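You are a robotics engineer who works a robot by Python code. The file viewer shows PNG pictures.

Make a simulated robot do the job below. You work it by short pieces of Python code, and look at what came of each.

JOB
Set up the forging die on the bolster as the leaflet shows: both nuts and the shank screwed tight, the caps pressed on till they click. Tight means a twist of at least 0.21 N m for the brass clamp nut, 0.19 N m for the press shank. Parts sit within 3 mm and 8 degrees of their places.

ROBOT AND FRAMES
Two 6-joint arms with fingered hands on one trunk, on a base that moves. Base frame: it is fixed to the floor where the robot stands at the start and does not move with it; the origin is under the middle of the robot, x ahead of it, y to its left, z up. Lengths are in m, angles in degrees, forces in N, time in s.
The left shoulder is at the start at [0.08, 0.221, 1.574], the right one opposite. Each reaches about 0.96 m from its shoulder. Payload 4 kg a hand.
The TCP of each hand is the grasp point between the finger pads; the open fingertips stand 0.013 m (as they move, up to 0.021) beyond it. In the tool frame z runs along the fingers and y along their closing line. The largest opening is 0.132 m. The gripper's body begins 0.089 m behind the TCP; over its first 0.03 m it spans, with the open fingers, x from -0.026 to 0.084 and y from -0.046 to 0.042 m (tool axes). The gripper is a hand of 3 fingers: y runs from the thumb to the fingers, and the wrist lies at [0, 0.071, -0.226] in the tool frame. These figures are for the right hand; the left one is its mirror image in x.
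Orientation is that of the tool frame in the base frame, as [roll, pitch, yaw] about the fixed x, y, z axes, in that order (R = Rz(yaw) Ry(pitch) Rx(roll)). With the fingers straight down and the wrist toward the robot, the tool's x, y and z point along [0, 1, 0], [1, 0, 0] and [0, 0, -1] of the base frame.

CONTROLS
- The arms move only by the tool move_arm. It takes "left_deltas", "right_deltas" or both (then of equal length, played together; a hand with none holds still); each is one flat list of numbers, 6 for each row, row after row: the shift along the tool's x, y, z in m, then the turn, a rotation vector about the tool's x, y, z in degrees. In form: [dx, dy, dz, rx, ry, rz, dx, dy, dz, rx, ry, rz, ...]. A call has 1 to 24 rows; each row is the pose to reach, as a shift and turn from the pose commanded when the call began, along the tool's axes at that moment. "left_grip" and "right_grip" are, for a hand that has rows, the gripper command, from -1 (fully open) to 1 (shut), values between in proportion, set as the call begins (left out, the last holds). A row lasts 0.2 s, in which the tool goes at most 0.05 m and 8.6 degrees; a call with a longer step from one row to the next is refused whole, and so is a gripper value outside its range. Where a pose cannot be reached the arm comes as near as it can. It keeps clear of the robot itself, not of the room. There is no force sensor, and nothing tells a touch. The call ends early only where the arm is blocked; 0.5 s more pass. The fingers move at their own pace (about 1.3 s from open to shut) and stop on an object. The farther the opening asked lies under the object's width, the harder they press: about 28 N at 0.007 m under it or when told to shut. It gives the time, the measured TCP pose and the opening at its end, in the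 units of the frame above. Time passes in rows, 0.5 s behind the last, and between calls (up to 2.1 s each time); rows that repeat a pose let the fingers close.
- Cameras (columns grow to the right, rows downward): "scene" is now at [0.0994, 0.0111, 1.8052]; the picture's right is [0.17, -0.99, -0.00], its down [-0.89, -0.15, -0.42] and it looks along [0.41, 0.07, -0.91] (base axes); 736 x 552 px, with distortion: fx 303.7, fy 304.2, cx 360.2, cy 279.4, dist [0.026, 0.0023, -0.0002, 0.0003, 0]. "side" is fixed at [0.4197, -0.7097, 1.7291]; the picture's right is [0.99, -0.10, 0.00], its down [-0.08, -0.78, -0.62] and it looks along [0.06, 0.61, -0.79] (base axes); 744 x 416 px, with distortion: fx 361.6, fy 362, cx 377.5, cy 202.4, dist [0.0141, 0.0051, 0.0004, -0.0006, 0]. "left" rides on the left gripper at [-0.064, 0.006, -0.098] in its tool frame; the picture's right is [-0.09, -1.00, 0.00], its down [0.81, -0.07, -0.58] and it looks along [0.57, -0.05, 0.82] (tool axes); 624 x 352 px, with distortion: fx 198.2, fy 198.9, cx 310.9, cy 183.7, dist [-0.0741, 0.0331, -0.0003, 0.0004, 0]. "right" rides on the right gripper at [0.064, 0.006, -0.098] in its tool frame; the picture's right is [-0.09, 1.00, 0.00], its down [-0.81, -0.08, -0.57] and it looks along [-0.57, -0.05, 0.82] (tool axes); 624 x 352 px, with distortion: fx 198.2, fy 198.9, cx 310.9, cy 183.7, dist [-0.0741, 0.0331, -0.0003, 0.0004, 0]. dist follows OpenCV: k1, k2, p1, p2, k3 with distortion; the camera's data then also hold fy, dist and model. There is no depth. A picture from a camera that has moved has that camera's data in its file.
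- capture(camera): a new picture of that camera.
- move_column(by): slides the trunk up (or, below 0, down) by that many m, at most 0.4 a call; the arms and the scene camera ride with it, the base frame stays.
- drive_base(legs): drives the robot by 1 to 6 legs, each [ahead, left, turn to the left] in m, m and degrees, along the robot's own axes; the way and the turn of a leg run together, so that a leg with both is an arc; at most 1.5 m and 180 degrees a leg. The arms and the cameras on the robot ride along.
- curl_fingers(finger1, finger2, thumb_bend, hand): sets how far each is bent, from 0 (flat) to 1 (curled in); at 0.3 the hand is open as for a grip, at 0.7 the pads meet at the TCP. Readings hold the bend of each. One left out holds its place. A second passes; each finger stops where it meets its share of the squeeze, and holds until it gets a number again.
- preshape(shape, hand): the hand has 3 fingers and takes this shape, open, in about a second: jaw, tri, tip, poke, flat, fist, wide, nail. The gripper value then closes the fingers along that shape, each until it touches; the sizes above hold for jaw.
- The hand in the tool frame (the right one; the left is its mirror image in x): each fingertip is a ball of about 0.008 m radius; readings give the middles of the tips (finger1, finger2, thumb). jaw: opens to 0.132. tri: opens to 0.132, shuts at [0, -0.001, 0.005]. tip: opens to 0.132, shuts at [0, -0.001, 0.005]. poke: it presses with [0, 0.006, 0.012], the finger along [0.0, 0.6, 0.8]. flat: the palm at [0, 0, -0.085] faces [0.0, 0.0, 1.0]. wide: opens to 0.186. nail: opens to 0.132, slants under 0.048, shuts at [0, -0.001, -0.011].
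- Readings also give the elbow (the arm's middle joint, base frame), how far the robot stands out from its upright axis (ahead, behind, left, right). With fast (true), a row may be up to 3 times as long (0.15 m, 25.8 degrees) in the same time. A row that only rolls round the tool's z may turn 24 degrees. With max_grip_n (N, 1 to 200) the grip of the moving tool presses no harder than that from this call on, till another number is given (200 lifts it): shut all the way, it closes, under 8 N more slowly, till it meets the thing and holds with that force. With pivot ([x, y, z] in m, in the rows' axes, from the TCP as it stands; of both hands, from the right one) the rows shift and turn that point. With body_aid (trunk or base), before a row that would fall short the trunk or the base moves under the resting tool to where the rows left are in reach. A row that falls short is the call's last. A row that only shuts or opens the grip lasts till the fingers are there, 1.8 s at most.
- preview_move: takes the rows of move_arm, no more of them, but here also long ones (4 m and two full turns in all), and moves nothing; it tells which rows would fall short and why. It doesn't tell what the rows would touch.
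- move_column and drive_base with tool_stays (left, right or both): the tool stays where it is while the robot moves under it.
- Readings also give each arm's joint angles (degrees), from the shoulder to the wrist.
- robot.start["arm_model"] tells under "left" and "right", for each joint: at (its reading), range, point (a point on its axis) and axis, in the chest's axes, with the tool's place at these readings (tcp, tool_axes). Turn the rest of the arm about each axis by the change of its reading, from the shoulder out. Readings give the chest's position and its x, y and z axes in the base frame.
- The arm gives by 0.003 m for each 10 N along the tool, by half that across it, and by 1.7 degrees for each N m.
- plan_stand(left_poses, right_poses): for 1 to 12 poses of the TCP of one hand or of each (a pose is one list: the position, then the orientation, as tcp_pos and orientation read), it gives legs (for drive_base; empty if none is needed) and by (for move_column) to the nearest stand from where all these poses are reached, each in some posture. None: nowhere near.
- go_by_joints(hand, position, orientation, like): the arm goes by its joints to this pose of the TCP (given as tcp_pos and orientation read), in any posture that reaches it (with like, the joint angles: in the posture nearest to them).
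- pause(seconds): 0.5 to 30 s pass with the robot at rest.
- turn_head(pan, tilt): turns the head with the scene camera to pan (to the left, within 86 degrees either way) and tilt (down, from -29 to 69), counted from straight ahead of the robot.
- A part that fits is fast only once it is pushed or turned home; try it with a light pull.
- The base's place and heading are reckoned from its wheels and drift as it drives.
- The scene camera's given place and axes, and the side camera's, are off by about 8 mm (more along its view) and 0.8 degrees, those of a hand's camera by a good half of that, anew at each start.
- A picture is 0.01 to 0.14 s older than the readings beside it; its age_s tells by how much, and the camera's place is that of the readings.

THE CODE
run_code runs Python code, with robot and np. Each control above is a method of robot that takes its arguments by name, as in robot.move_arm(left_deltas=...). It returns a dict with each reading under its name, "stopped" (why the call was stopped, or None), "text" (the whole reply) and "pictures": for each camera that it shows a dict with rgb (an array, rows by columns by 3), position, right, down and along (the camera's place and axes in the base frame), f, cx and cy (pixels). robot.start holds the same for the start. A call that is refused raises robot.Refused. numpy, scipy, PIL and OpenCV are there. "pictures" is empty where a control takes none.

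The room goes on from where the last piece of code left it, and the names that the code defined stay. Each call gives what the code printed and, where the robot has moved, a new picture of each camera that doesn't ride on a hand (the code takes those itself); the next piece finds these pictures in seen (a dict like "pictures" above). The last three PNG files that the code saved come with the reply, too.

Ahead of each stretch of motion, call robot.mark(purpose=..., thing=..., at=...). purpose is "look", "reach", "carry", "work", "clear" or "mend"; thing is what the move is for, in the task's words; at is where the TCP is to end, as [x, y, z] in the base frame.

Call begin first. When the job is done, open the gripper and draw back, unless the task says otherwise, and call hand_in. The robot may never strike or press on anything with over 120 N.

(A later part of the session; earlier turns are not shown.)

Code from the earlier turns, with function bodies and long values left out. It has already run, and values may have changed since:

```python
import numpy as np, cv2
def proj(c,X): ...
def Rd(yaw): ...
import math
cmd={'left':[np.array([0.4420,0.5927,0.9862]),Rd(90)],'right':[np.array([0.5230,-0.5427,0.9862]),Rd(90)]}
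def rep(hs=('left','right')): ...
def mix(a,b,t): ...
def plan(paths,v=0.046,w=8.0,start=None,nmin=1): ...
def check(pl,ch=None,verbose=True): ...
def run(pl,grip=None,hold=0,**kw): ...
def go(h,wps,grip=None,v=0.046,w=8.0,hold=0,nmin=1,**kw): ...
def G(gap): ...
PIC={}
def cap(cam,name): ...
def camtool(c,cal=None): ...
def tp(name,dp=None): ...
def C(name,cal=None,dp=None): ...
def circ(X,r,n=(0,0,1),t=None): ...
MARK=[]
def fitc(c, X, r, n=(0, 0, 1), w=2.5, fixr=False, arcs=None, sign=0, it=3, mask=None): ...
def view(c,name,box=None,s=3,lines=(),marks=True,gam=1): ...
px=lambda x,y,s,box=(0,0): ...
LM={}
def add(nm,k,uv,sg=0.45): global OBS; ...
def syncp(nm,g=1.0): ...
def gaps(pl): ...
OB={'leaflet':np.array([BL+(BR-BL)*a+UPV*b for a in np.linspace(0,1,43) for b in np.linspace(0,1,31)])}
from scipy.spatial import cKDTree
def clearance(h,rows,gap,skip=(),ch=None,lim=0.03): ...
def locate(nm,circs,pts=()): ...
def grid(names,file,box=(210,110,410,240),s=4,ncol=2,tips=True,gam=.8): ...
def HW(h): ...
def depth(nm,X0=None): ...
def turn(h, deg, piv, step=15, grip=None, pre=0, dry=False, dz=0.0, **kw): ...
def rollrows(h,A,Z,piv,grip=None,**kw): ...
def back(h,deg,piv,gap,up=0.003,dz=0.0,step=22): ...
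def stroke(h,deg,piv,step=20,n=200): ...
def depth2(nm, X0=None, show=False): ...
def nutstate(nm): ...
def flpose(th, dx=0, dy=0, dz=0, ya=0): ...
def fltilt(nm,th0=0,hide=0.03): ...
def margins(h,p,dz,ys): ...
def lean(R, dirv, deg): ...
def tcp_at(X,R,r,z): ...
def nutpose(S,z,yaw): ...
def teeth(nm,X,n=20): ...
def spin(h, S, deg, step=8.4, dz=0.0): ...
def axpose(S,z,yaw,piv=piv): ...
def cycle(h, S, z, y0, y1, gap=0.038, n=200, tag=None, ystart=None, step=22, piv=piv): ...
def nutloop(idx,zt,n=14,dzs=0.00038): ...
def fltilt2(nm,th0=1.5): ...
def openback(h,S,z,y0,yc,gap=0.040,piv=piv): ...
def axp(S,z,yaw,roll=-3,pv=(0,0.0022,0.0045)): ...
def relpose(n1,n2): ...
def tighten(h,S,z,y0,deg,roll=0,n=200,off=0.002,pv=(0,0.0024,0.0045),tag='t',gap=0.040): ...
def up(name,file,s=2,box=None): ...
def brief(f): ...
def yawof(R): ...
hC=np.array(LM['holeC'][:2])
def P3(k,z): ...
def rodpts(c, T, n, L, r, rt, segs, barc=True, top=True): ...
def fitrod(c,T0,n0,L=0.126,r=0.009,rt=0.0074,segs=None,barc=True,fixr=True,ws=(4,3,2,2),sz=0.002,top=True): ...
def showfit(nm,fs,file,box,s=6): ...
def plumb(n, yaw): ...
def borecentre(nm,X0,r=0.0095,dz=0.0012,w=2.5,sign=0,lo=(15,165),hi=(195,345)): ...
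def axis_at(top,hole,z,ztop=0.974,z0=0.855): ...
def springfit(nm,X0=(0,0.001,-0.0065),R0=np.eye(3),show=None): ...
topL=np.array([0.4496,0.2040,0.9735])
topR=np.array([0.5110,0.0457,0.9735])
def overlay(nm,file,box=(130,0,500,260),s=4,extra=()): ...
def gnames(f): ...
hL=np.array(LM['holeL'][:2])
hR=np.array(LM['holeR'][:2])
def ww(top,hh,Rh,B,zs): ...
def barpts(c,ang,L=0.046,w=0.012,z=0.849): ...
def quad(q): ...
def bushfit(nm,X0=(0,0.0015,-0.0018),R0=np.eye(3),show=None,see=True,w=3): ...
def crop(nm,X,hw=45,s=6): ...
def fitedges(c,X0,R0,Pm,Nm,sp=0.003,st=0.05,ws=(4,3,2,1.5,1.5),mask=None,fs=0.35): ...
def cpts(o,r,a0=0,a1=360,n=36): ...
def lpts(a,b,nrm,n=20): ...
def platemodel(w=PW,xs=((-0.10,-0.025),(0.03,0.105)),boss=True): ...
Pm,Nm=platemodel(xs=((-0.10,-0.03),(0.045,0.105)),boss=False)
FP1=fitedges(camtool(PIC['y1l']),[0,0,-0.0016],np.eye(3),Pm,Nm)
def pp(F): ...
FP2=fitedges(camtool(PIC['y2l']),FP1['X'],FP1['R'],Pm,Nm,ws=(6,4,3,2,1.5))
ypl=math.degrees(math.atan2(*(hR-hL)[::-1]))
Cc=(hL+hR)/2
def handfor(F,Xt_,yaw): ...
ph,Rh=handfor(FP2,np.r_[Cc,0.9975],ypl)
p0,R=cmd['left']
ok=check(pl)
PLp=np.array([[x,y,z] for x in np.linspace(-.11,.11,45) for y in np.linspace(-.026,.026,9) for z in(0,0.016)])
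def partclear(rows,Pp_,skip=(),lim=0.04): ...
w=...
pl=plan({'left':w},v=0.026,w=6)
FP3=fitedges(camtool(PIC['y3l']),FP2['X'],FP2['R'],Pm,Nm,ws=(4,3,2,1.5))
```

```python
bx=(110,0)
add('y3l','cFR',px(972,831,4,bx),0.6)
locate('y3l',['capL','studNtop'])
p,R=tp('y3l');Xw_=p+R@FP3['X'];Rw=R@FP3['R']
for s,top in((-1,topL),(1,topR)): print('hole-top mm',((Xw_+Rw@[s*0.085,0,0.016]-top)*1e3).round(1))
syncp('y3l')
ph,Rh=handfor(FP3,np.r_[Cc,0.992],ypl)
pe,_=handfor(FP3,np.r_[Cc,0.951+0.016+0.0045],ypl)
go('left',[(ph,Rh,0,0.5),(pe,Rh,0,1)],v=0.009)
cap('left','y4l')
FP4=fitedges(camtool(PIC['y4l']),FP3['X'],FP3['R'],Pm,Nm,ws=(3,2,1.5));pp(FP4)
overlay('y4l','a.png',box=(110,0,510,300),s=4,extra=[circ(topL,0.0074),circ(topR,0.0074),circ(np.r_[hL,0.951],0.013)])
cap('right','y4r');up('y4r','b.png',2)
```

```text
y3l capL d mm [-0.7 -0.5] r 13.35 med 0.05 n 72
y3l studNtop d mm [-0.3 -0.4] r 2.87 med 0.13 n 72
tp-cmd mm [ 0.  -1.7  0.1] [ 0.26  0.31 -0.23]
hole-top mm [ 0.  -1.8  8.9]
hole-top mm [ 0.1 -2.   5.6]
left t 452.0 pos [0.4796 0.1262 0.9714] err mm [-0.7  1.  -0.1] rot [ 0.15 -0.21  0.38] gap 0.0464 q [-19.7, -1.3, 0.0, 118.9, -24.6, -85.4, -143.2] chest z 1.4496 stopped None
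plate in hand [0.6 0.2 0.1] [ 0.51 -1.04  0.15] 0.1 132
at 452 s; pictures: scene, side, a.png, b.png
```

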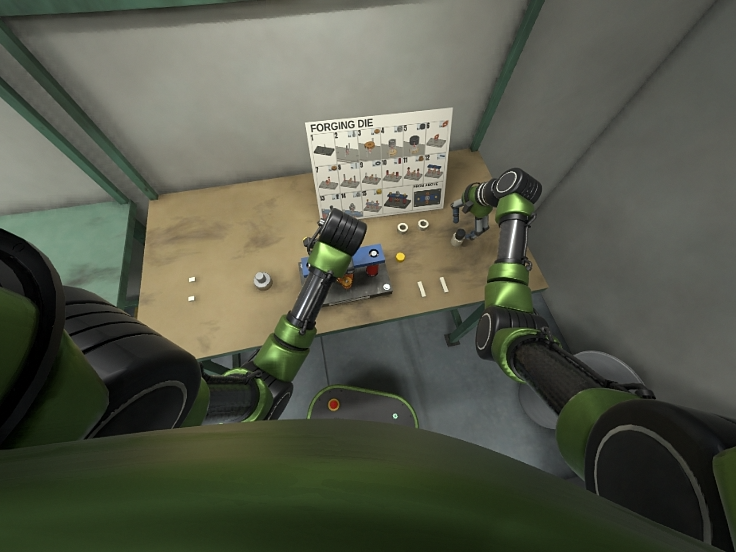

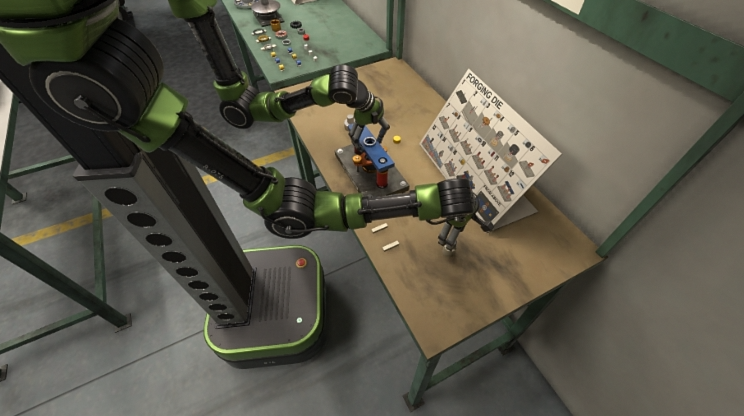

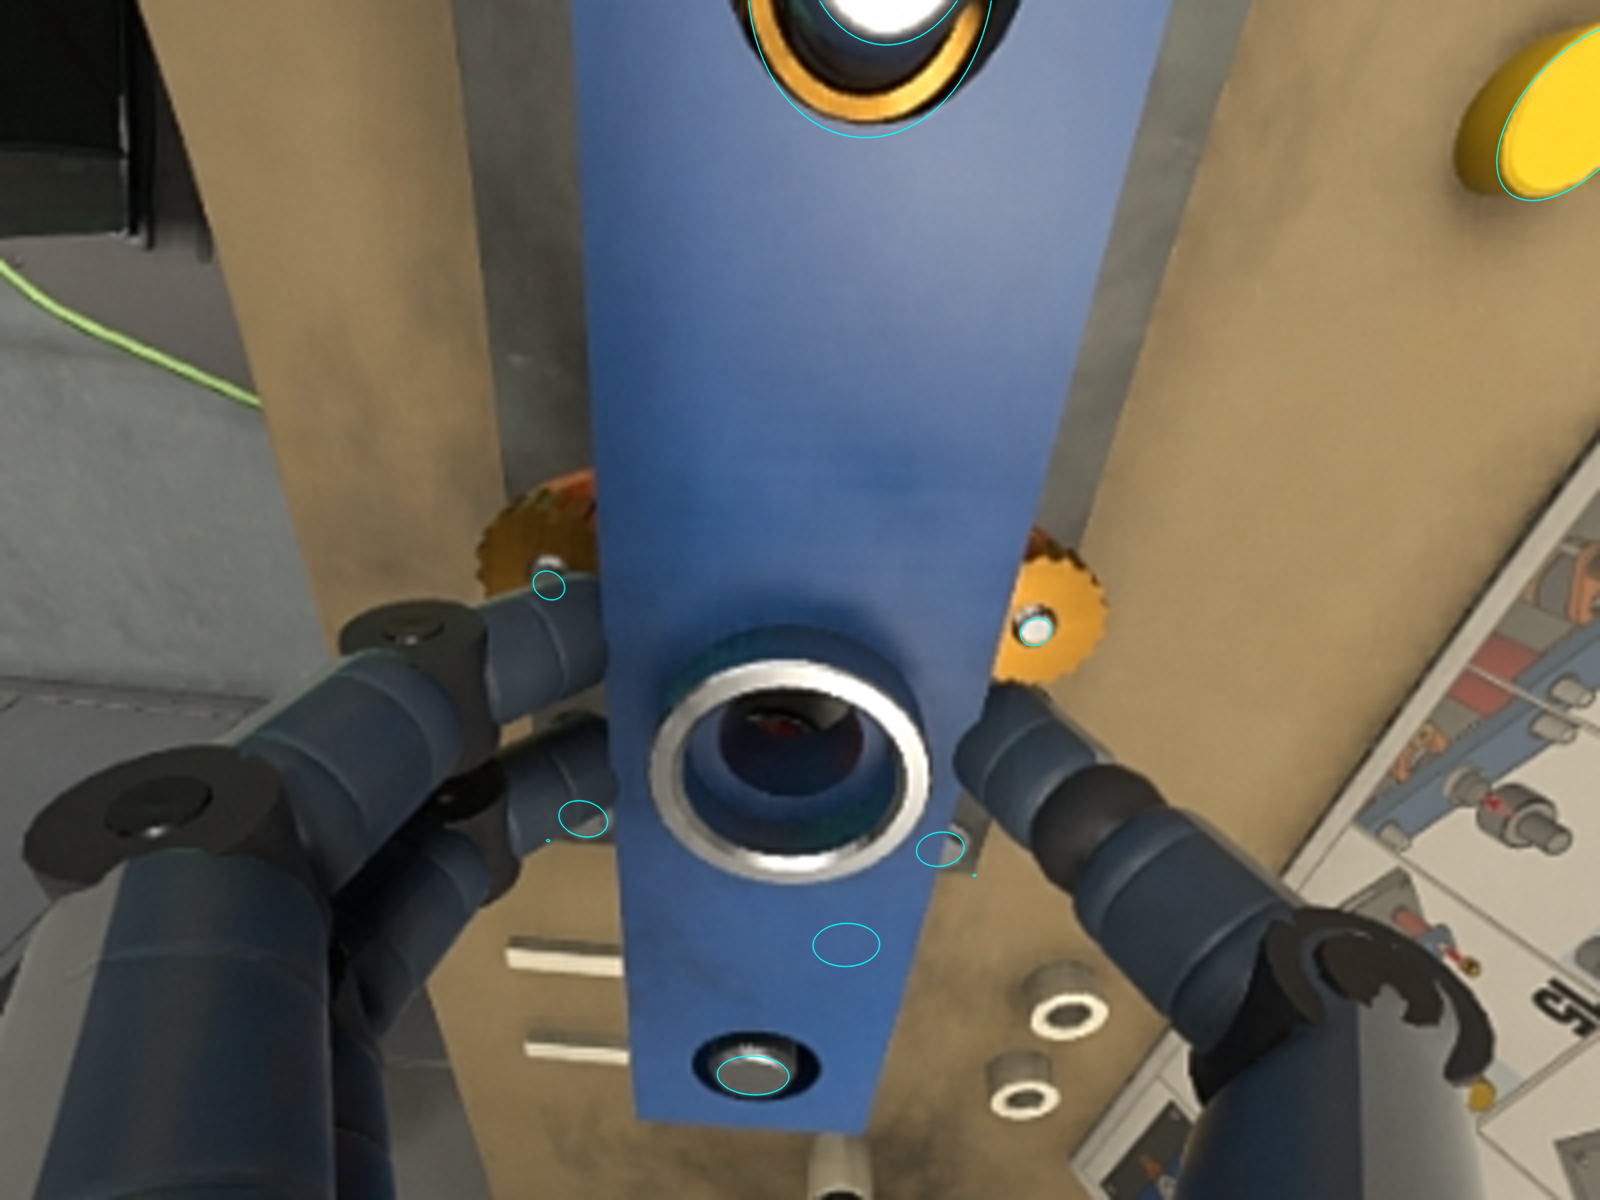

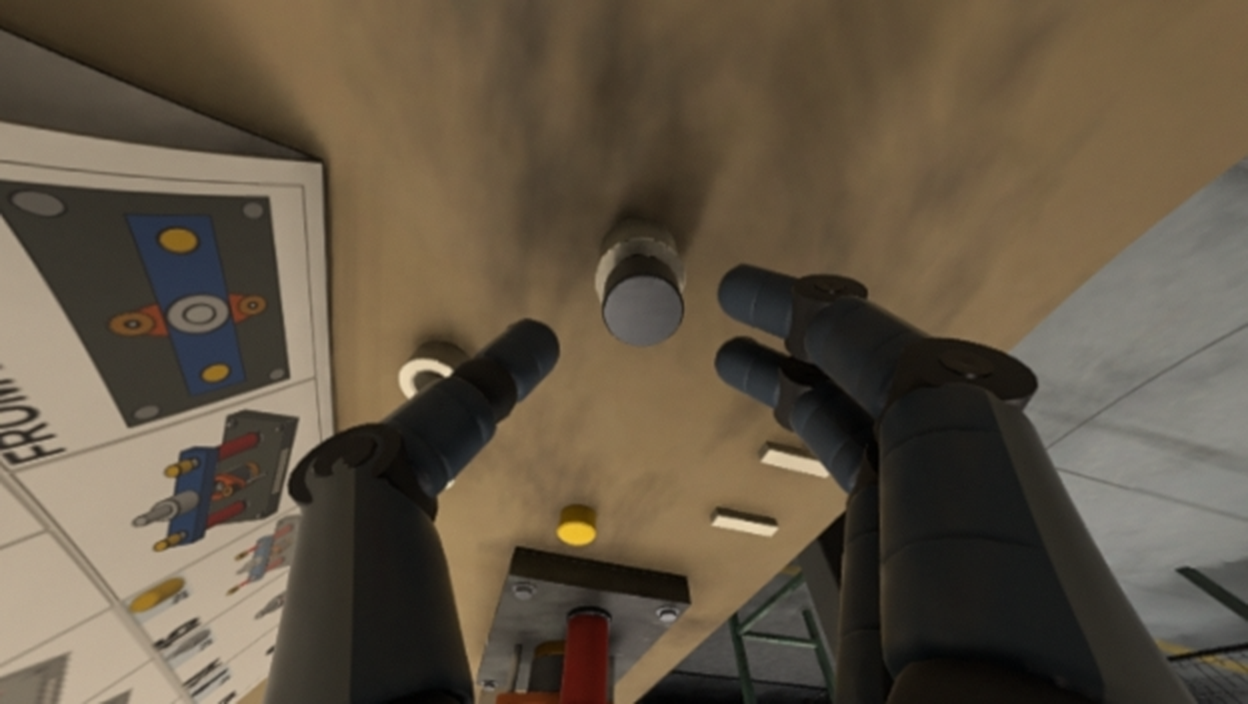

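```python
add('y4l','cFR',px(975,872,4,bx),0.6);locate('y4l',['studFtop'])
ct=camtool(PIC['y4l']);p,R=tp('y4l');MARK.clear()
toh=lambda X:R.T@(np.array(X)-p)
inpl=lambda X:(FP4['R'].T@(X-FP4['X'])*1e3).round(2)
n_=R.T@[0,0,1.]
fL=fitc(ct,toh(topL)+[-0.0007,0,0],0.0074,n=n_,w=3,fixr=True,arcs=[(50,130)]);print('pil L',inpl(fL['X']),'model',inpl(toh(topL)),fL['n'])
fR=fitc(ct,toh(topR),0.0074,n=n_,w=2,fixr=True,arcs=[(-20,200)]);print('pil R',inpl(fR['X']),'model',inpl(toh(topR)),fR['n'])
bt=toh(np.r_[hL,0.951])
fi=fitc(ct,bt+[-0.0008,0,0],0.0103,n=n_,w=2.5,fixr=False,arcs=[(15,170)],sign=1);print('bush inner',inpl(fi['X']),fi['r'],'model',inpl(bt),fi['n'],fi['med'])
fo=fitc(ct,bt+[-0.0008,0,0],0.0128,n=n_,w=2.5,fixr=True,arcs=[(15,55),(130,170)],sign=-1);print('bush outer',inpl(fo['X']),fo['r'],fo['n'],fo['med'])
view(ct,'a.png',box=(285,0,375,45),s=14,gam=0.6);view(ct,'b.png',box=(275,250,325,285),s=20,gam=0.6);MARK.clear()
Rw=R@FP4['R'];print('plate tilt',np.degrees(Rw[:2,2]),'yaw',yawof(Rw)+90,'centre',p+R@FP4['X'])
```

```text
y4l studFtop d mm [-0.1  0.4] r 2.89 med 0.09 n 72
tp-cmd mm [-0.4  0.1  0.6] [ 0.07 -0.23  0.31]
pil L [-85.64  -0.93  -1.53] model [-85.    -1.08  -1.54] 15
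pil R [86.27  0.61 -1.44] model [84.79  0.35 -1.44] 47
bush inner [-85.81  -0.14  20.97] 0.010720880414184933 model [-84.64  -0.63  20.96] 29 0.0376750849197886
bush outer [-85.56  -0.16  20.97] 0.0128 12 0.06720662756768475
plate tilt [0.3895 0.1135] yaw -68.31630582801708 centre [0.48   0.1246 0.972 ]
at 452 s; pictures: a.png, b.png
```

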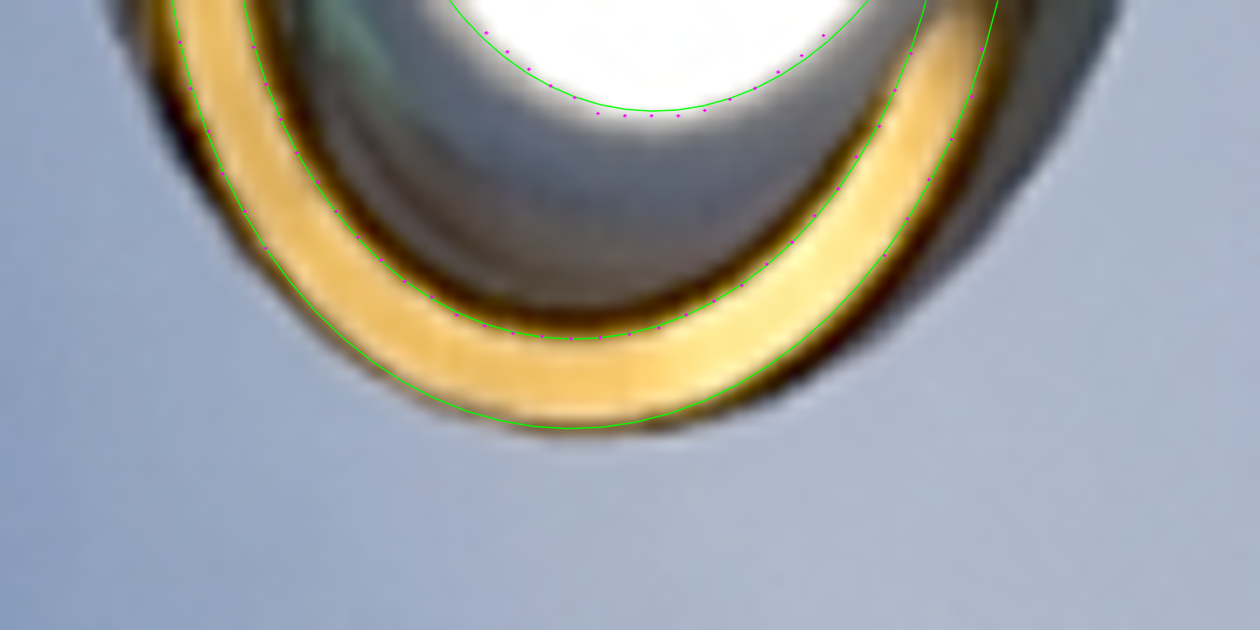

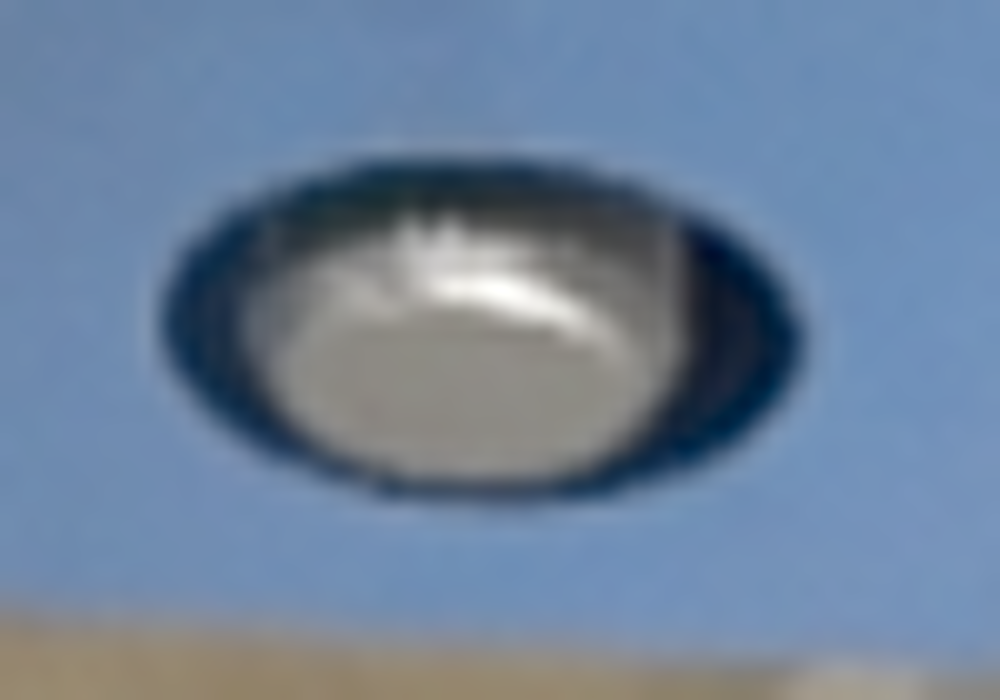

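```python
syncp('y4l')
p0,R=cmd['left']
Cw=p0+R@(FP4['X']+FP4['R']@np.array([-0.0005,0.0002,0.016]))   # where the underside's middle should be
yw=yawof(R@FP4['R'])+90-0.2
def hp(z): return handfor(FP4,np.r_[Cw[:2],z+0.016],yw)
run({'left':[hp(z) for z in(0.954,0.9515,0.949,0.947)]});rep(('left',))
cap('left','y5l')
FP5=fitedges(camtool(PIC['y5l']),FP4['X'],FP4['R'],Pm,Nm,ws=(3,2,1.5));pp(FP5)
p,R=tp('y5l');print('underside z at ends',[(p+R@(FP5['X']+FP5['R']@[s*0.085,0,0.016])).round(4) for s in(-1,1)])
grid(['y4l','y5l'],'a.png',box=(220,0,420,300),s=4,ncol=2,tips=False)
```

```text
left t 453.0 pos [0.4793 0.1253 0.9636] err mm [-0.4 -0.4  0.5] rot [-0.42  0.35 -0.24] gap 0.0464 q [-19.1, -1.6, 0.0, 117.9, -23.5, -84.2, -143.5] chest z 1.4496 stopped None
plate in hand [0.4 0.1 0.1] [ 0.32 -0.59  0.15] 0.11 131
underside z at ends [array([0.4488, 0.2035, 0.9465]), array([0.5103, 0.045 , 0.9489])]
at 453 s; pictures: scene, side, a.png
```

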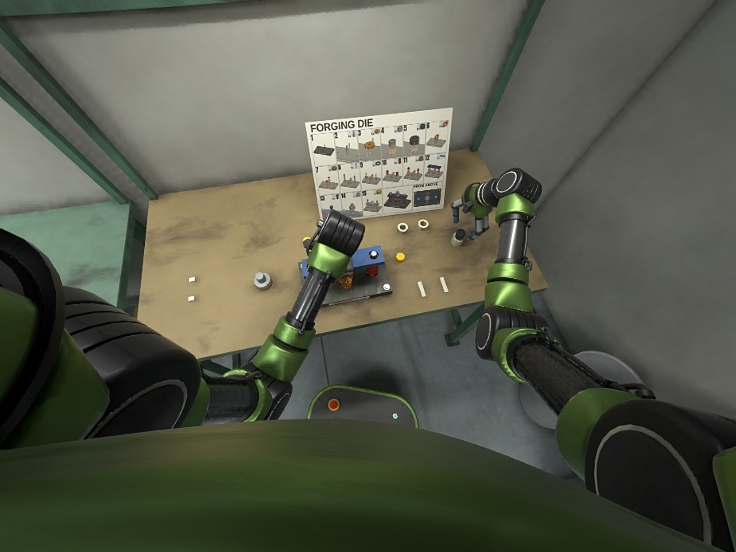

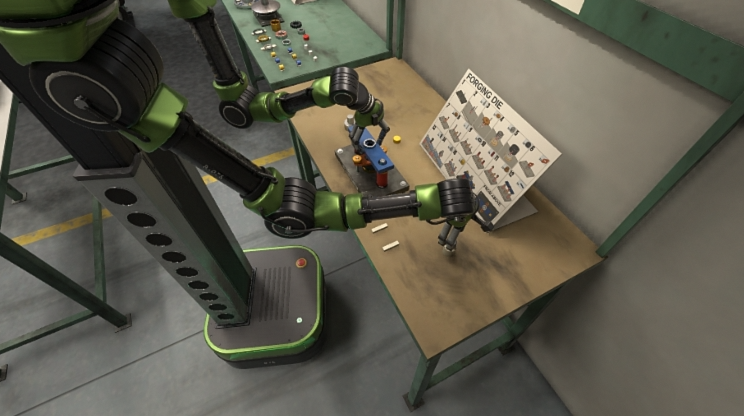

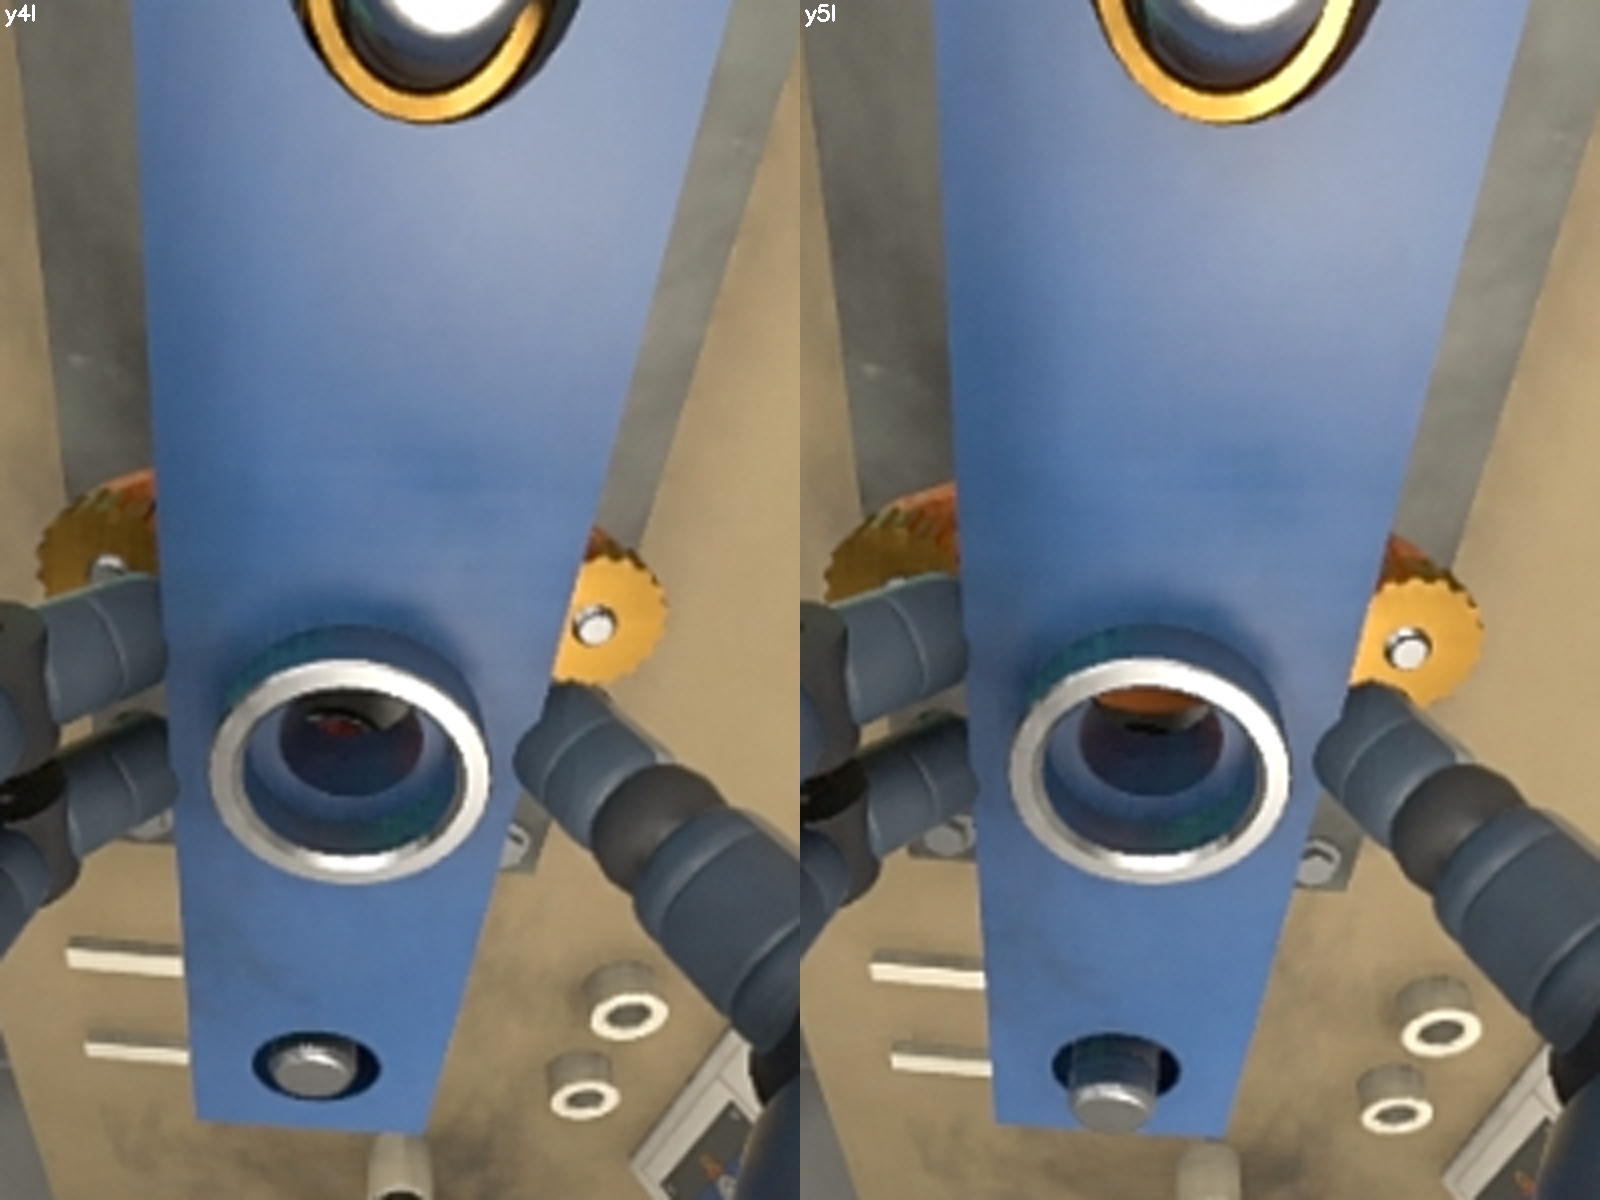

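```python
overlay('x5r','a.png',box=(130,0,500,290),s=4,extra=[circ(topR,0.0074),circ(np.r_[hR,0.951],0.0128),circ(np.r_[hR,0.935],0.0183)])
up('y5l','b.png',20,(275,250,325,290))
```

```text
at 453 s; pictures: a.png, b.png
```

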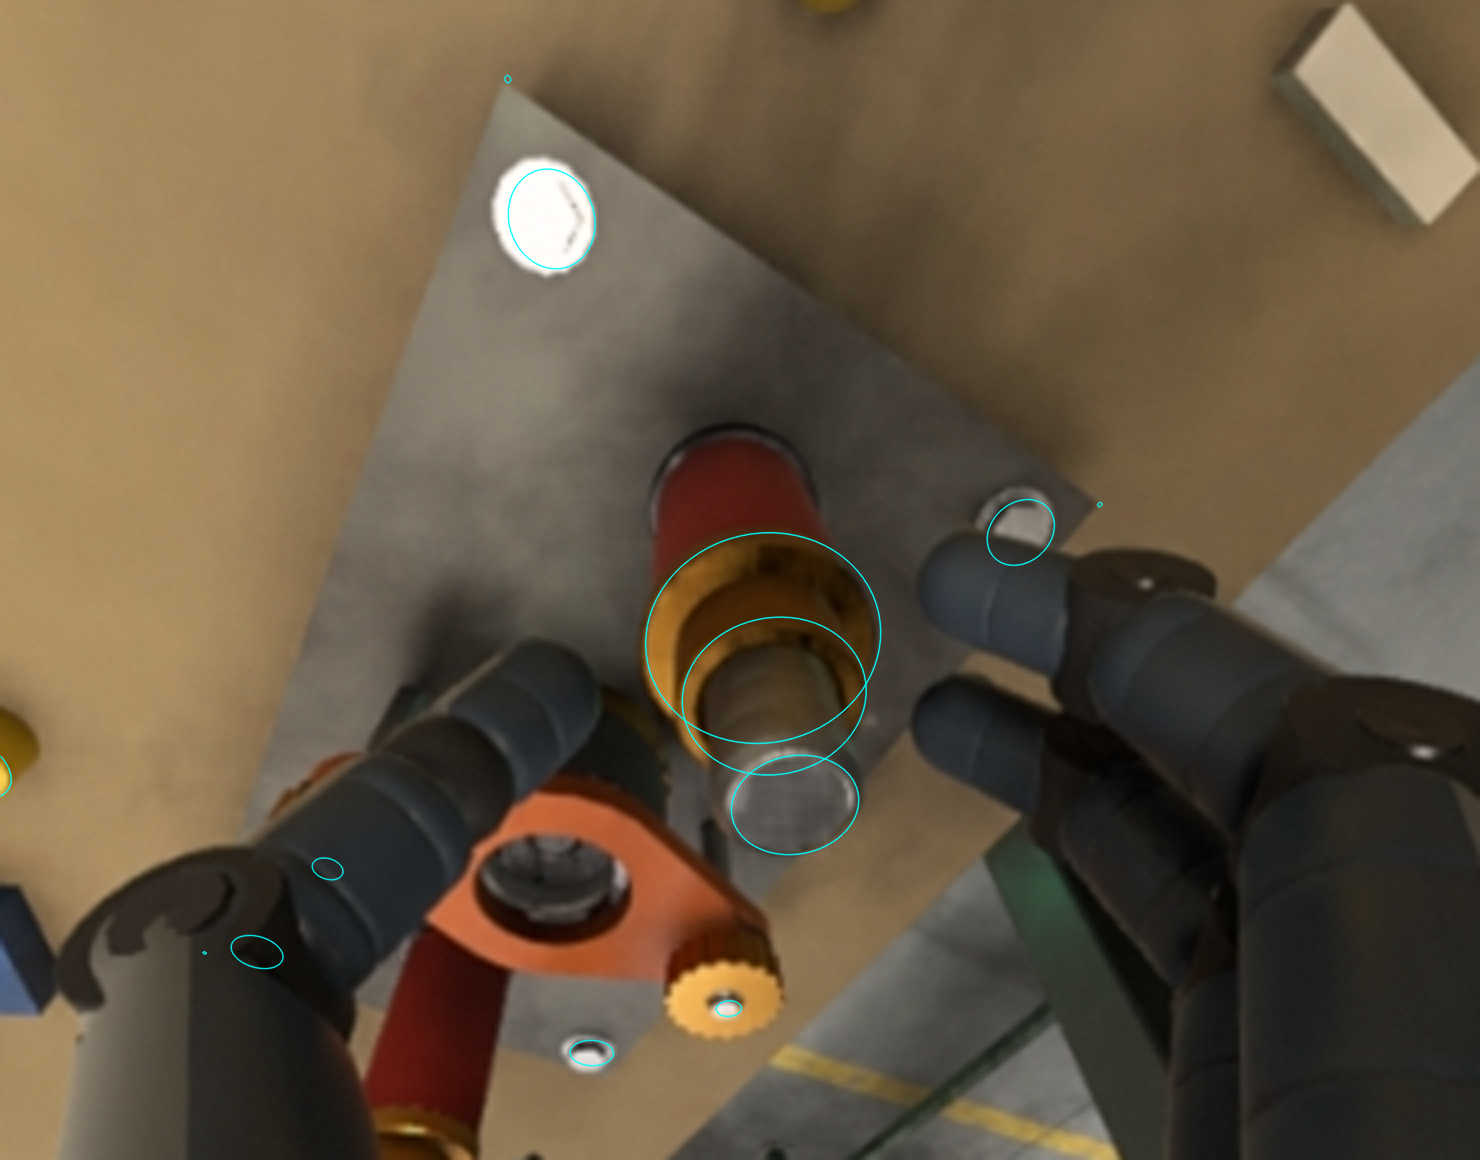

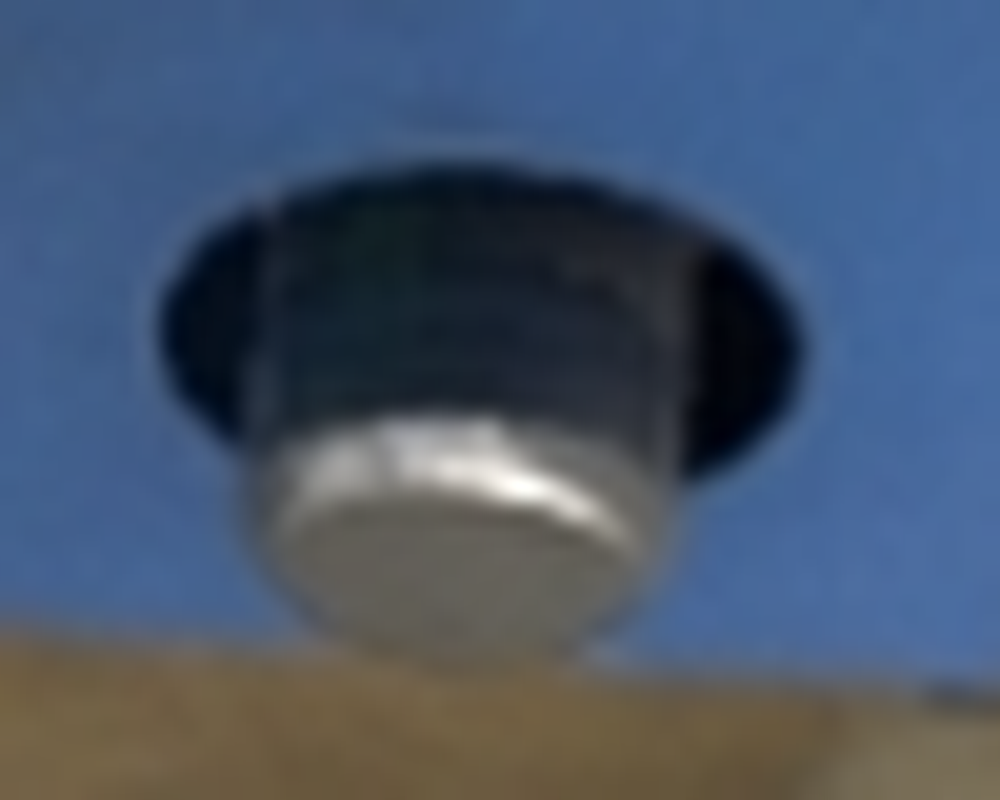

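```python
yw0=yw;Cw0=Cw.copy()
def hp2(z,dx=0,dy=0):
    # dx along the plate, dy across at the right end, pivot at the left hole
    y_=yw0-math.degrees(dy/0.17);A=Cw0[:2]-0.085*Rd(yw0)[:2,0]+dx*Rd(yw0)[:2,0]
    return handfor(FP4,np.r_[A+0.085*Rd(y_)[:2,0],z+0.016],y_)
run({'left':[hp2(0.946,0,0.0006),hp2(0.944,0,0.0006)]});rep(('left',))
def platestate(nm,F0):
    cap('left',nm);F=fitedges(camtool(PIC[nm]),F0['X'],F0['R'],Pm,Nm,ws=(4,3,2,1.5));pp(F)
    p,R=tp(nm);print('underside at ends',[(p+R@(F['X']+F['R']@[s*0.085,0,0.016])).round(4) for s in(-1,1)]);return F
FP6=platestate('y6l',FP5)
grid(['y5l','y6l'],'a.png',box=(220,0,420,300),s=4,ncol=2,tips=False)
```

```text
left t 453.9 pos [0.4798 0.1266 0.9589] err mm [ 0.4  1.  -1.2] rot [-0.42  0.36 -0.04] gap 0.0464 q [-19.0, -1.9, 0.0, 117.6, -23.5, -83.6, -143.2] chest z 1.4496 stopped None
plate in hand [0.6 0.2 0.2] [ 0.7  -0.75  0.14] 0.1 127
underside at ends [array([0.4489, 0.2045, 0.9422]), array([0.5104, 0.046 , 0.9442])]
at 454 s; pictures: scene, side, a.png
```

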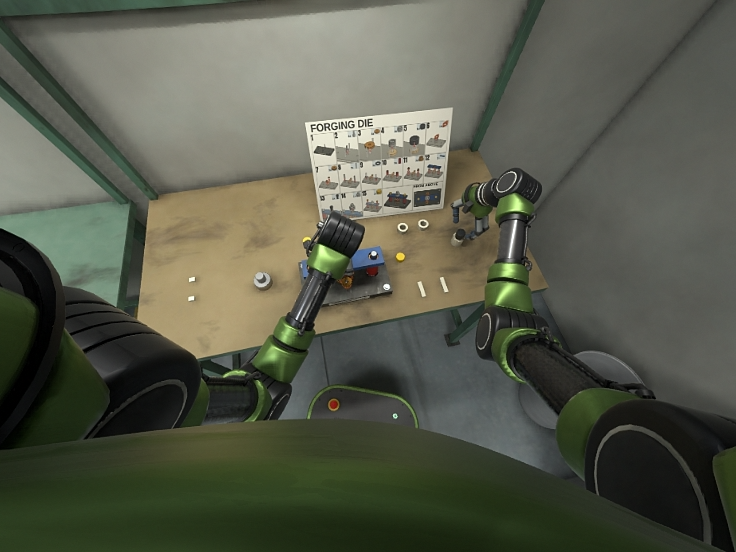

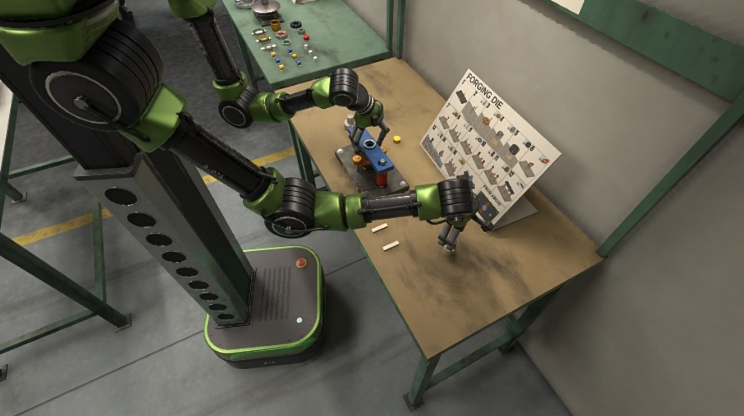

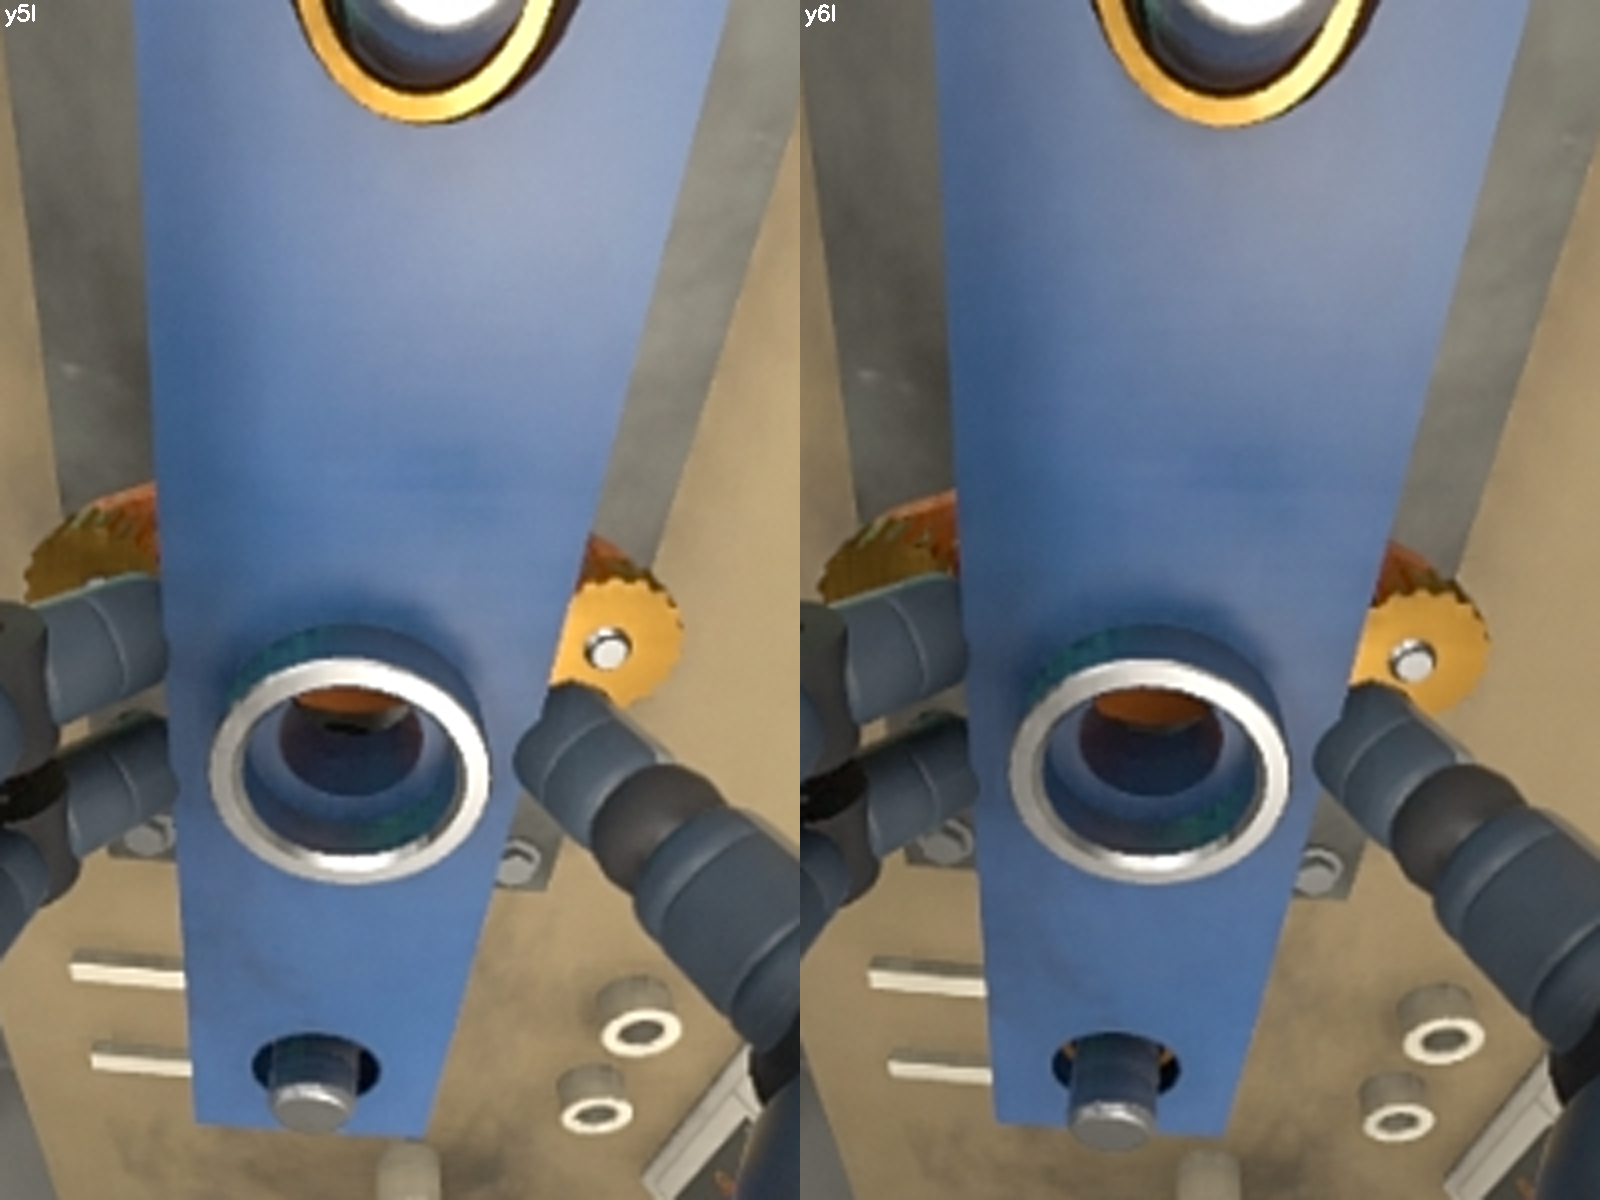

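```python
run({'left':[hp2(z,0,0.0005) for z in(0.940,0.9365,0.9335)]});rep(('left',))
FP7=platestate('y7l',FP6)
robot.mark(purpose='clear',thing='blue plate',at=[float(Cc[0]),float(Cc[1]),1.0])
run({'left':[tuple(cmd['left'])]},{'left':G(0.066)});rep(('left',))
FP8=platestate('y8l',FP7)
grid(['y7l','y8l'],'a.png',box=(220,0,420,310),s=4,ncol=2,tips=False)
```

```text
left t 454.8 pos [0.4797 0.1251 0.953 ] err mm [ 0.2 -0.5  3.4] rot [-0.33 -0.15 -0.17] gap 0.0464 q [-19.1, -2.2, 0.0, 116.6, -23.6, -82.3, -142.7] chest z 1.4498 stopped None
plate in hand [ 0.2  0.1 -0.4] [ 0.79 -1.31  0.14] 0.15 123
underside at ends [array([0.4492, 0.2041, 0.9372]), array([0.5105, 0.0455, 0.9377])]
left t 456.4 pos [0.4795 0.1241 0.9497] err mm [ 0.  -1.5  0.1] rot [-0.4   0.04  0.03] gap 0.0653 q [-19.0, -2.3, 0.0, 116.1, -23.6, -81.9, -142.5] chest z 1.4496 stopped None
plate in hand [ 0.3 -0.2 -3.9] [ 0.85 -1.31  0.16] 0.15 124
underside at ends [array([0.4489, 0.2039, 0.9372]), array([0.5105, 0.0455, 0.9376])]
at 456 s; pictures: scene, side, a.png
```

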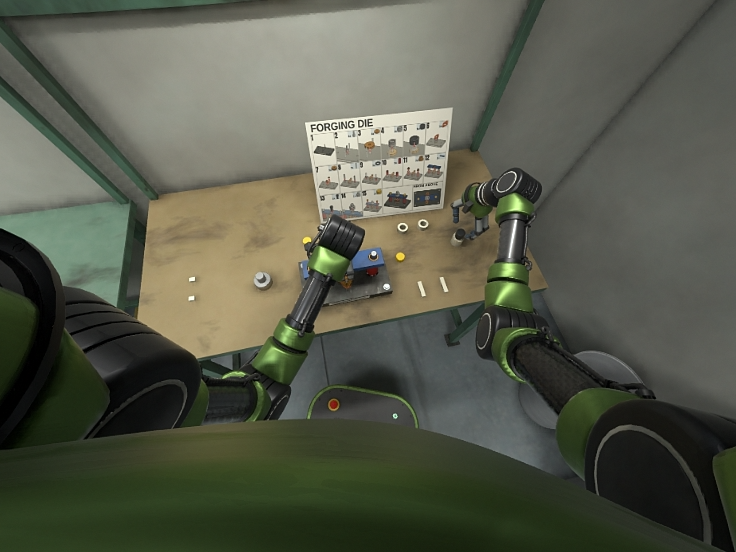

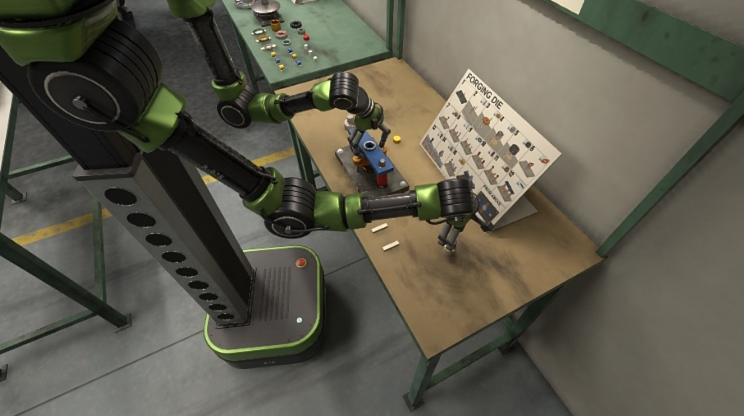

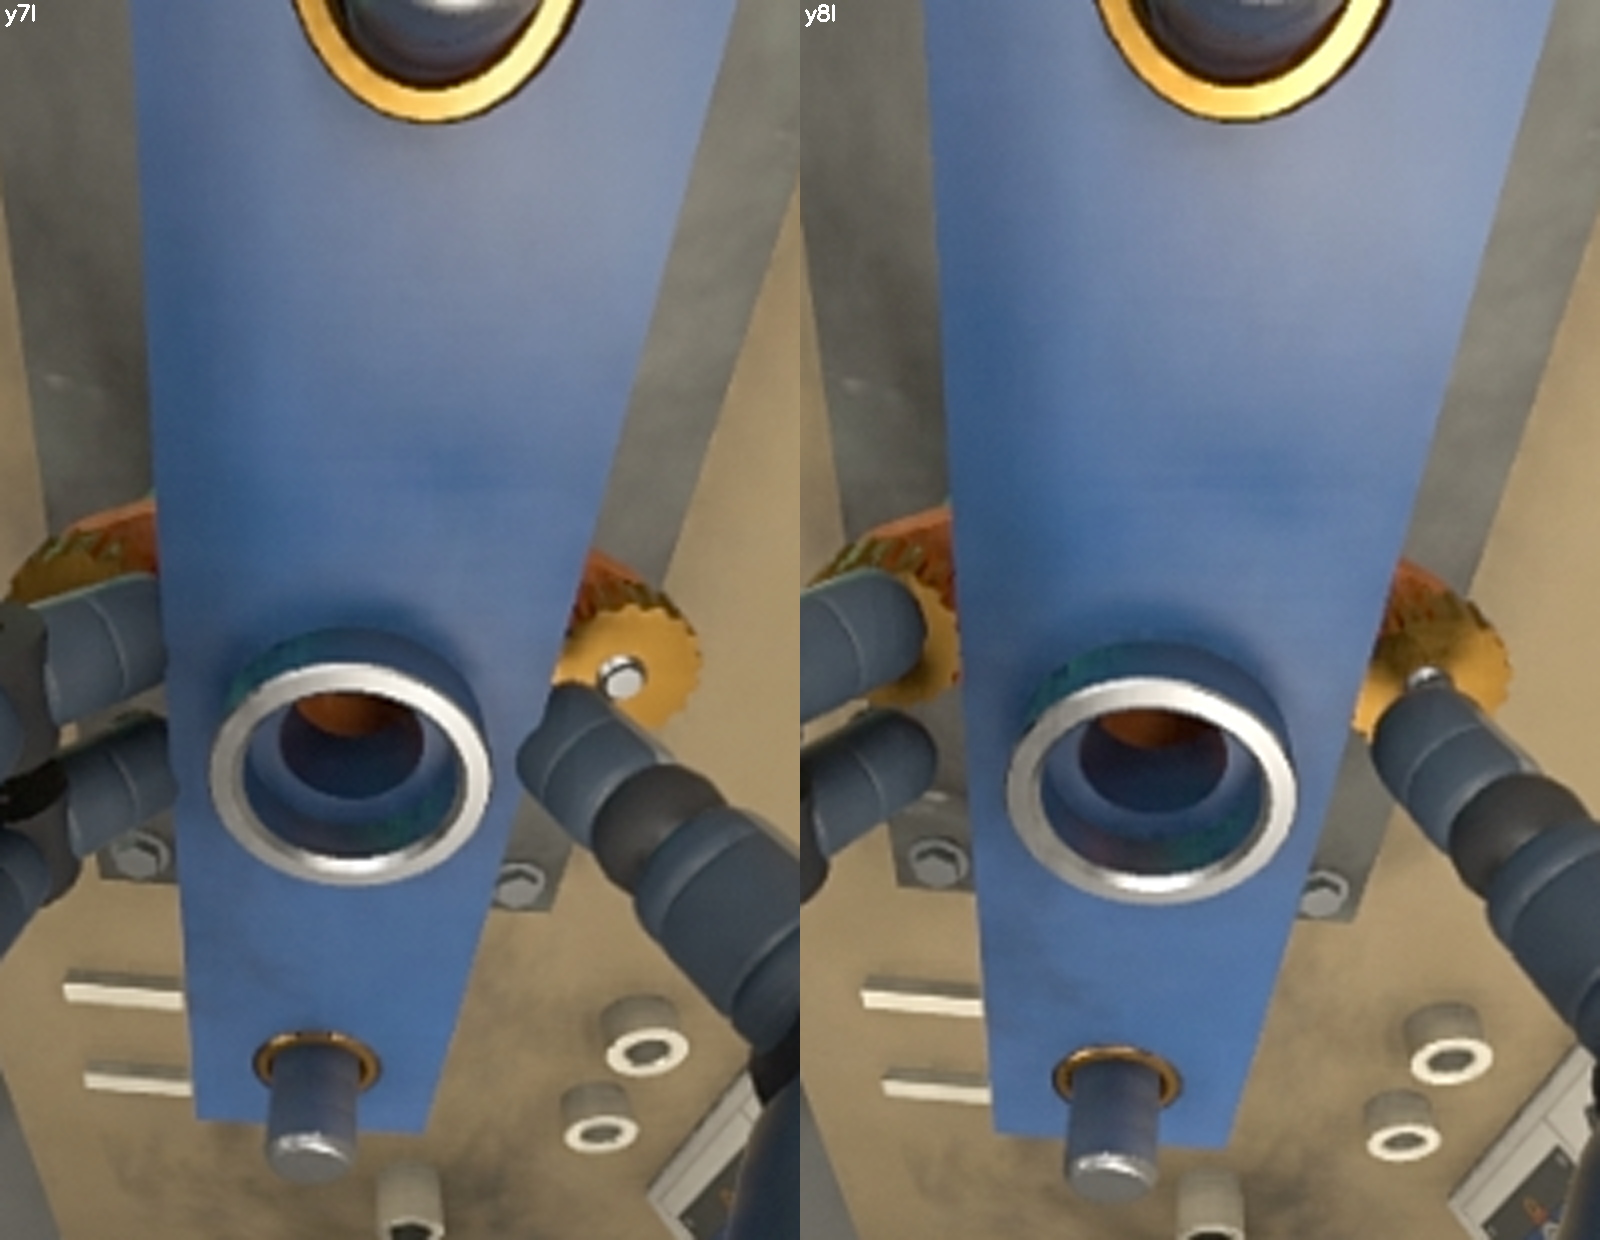

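```python
ys=list(range(-180,180,15))
for h in('left','right'):
    for z in(0.965,0.975):
        m=margins(h,np.r_[hC,z],0.008,ys);print(h,z,[x[0] if x else None for x in m])
print(ys)
for d in(0.36,0.40,0.44,0.48,0.52,0.56):
    m=margins('right',np.array([0.08+d,-0.221,0.972]),0.008,ys);print(d,min(x[0] for x in m if x),sum(x is None for x in m))
SHK=np.array(LM['shanktop'])
best=[]
for nm,P_ in PIC.items():
    if P_['cam'] in('right','left'):
        try:c=C(nm)
        except: continue
        d=SHK-c['position']
        if d@np.array(c['along'])>0.03:
            uv=proj(c,SHK)[0]
            if 30<uv[0]<590 and 30<uv[1]<320 and d@np.array(c['along'])/np.linalg.norm(d)>0.6: best.append((round(float(np.linalg.norm(d)),3),nm))
print(sorted(best)[:10])
c=C('u3');MARK.clear()
view(c,'a.png',box=(135,110,225,190),s=12,gam=0.7,lines=[proj(c,circ(np.r_[SHK[:2],z],r)) for z,r in((0.8936,0.0125),(0.8415,0.024),(0.866,0.024))])
```

```text
left 0.965 [25, 35, 44, 52, 59, 61, 60, 54, 46, 36, 27, 18, 9, 2, -5, -10, -13, -14, -13, -11, -6, 0, 8, 16]
left 0.975 [24, 33, 43, 51, 57, 60, 58, 52, 44, 35, 26, 16, 8, 0, -6, -11, -15, -16, -15, -12, -8, -1, 6, 15]
right 0.965 [8, 13, 19, 27, 35, 44, 52, 59, 63, 64, 61, 55, 47, 39, 30, 22, 15, 10, 7, 5, 5, 5, 5, 6]
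right 0.975 [6, 11, 18, 25, 33, 42, 50, 57, 62, 63, 60, 54, 46, 37, 29, 21, 14, 8, 4, 2, 1, 1, 1, 3]
[-180, -165, -150, -135, -120, -105, -90, -75, -60, -45, -30, -15, 0, 15, 30, 45, 60, 75, 90, 105, 120, 135, 150, 165]
0.36 -18 0
0.4 -16 0
0.44 -13 0
0.48 -9 0
0.52 -1 0
0.56 17 7
[(0.17, 'i2'), (0.175, 'i3'), (0.178, 'i1'), (0.207, 'w1l'), (0.223, 'w0l'), (0.227, 'f1'), (0.232, 'u4'), (0.232, 'u5'), (0.232, 'u5a'), (0.251, 'u3')]
at 456 s; pictures: a.png
```

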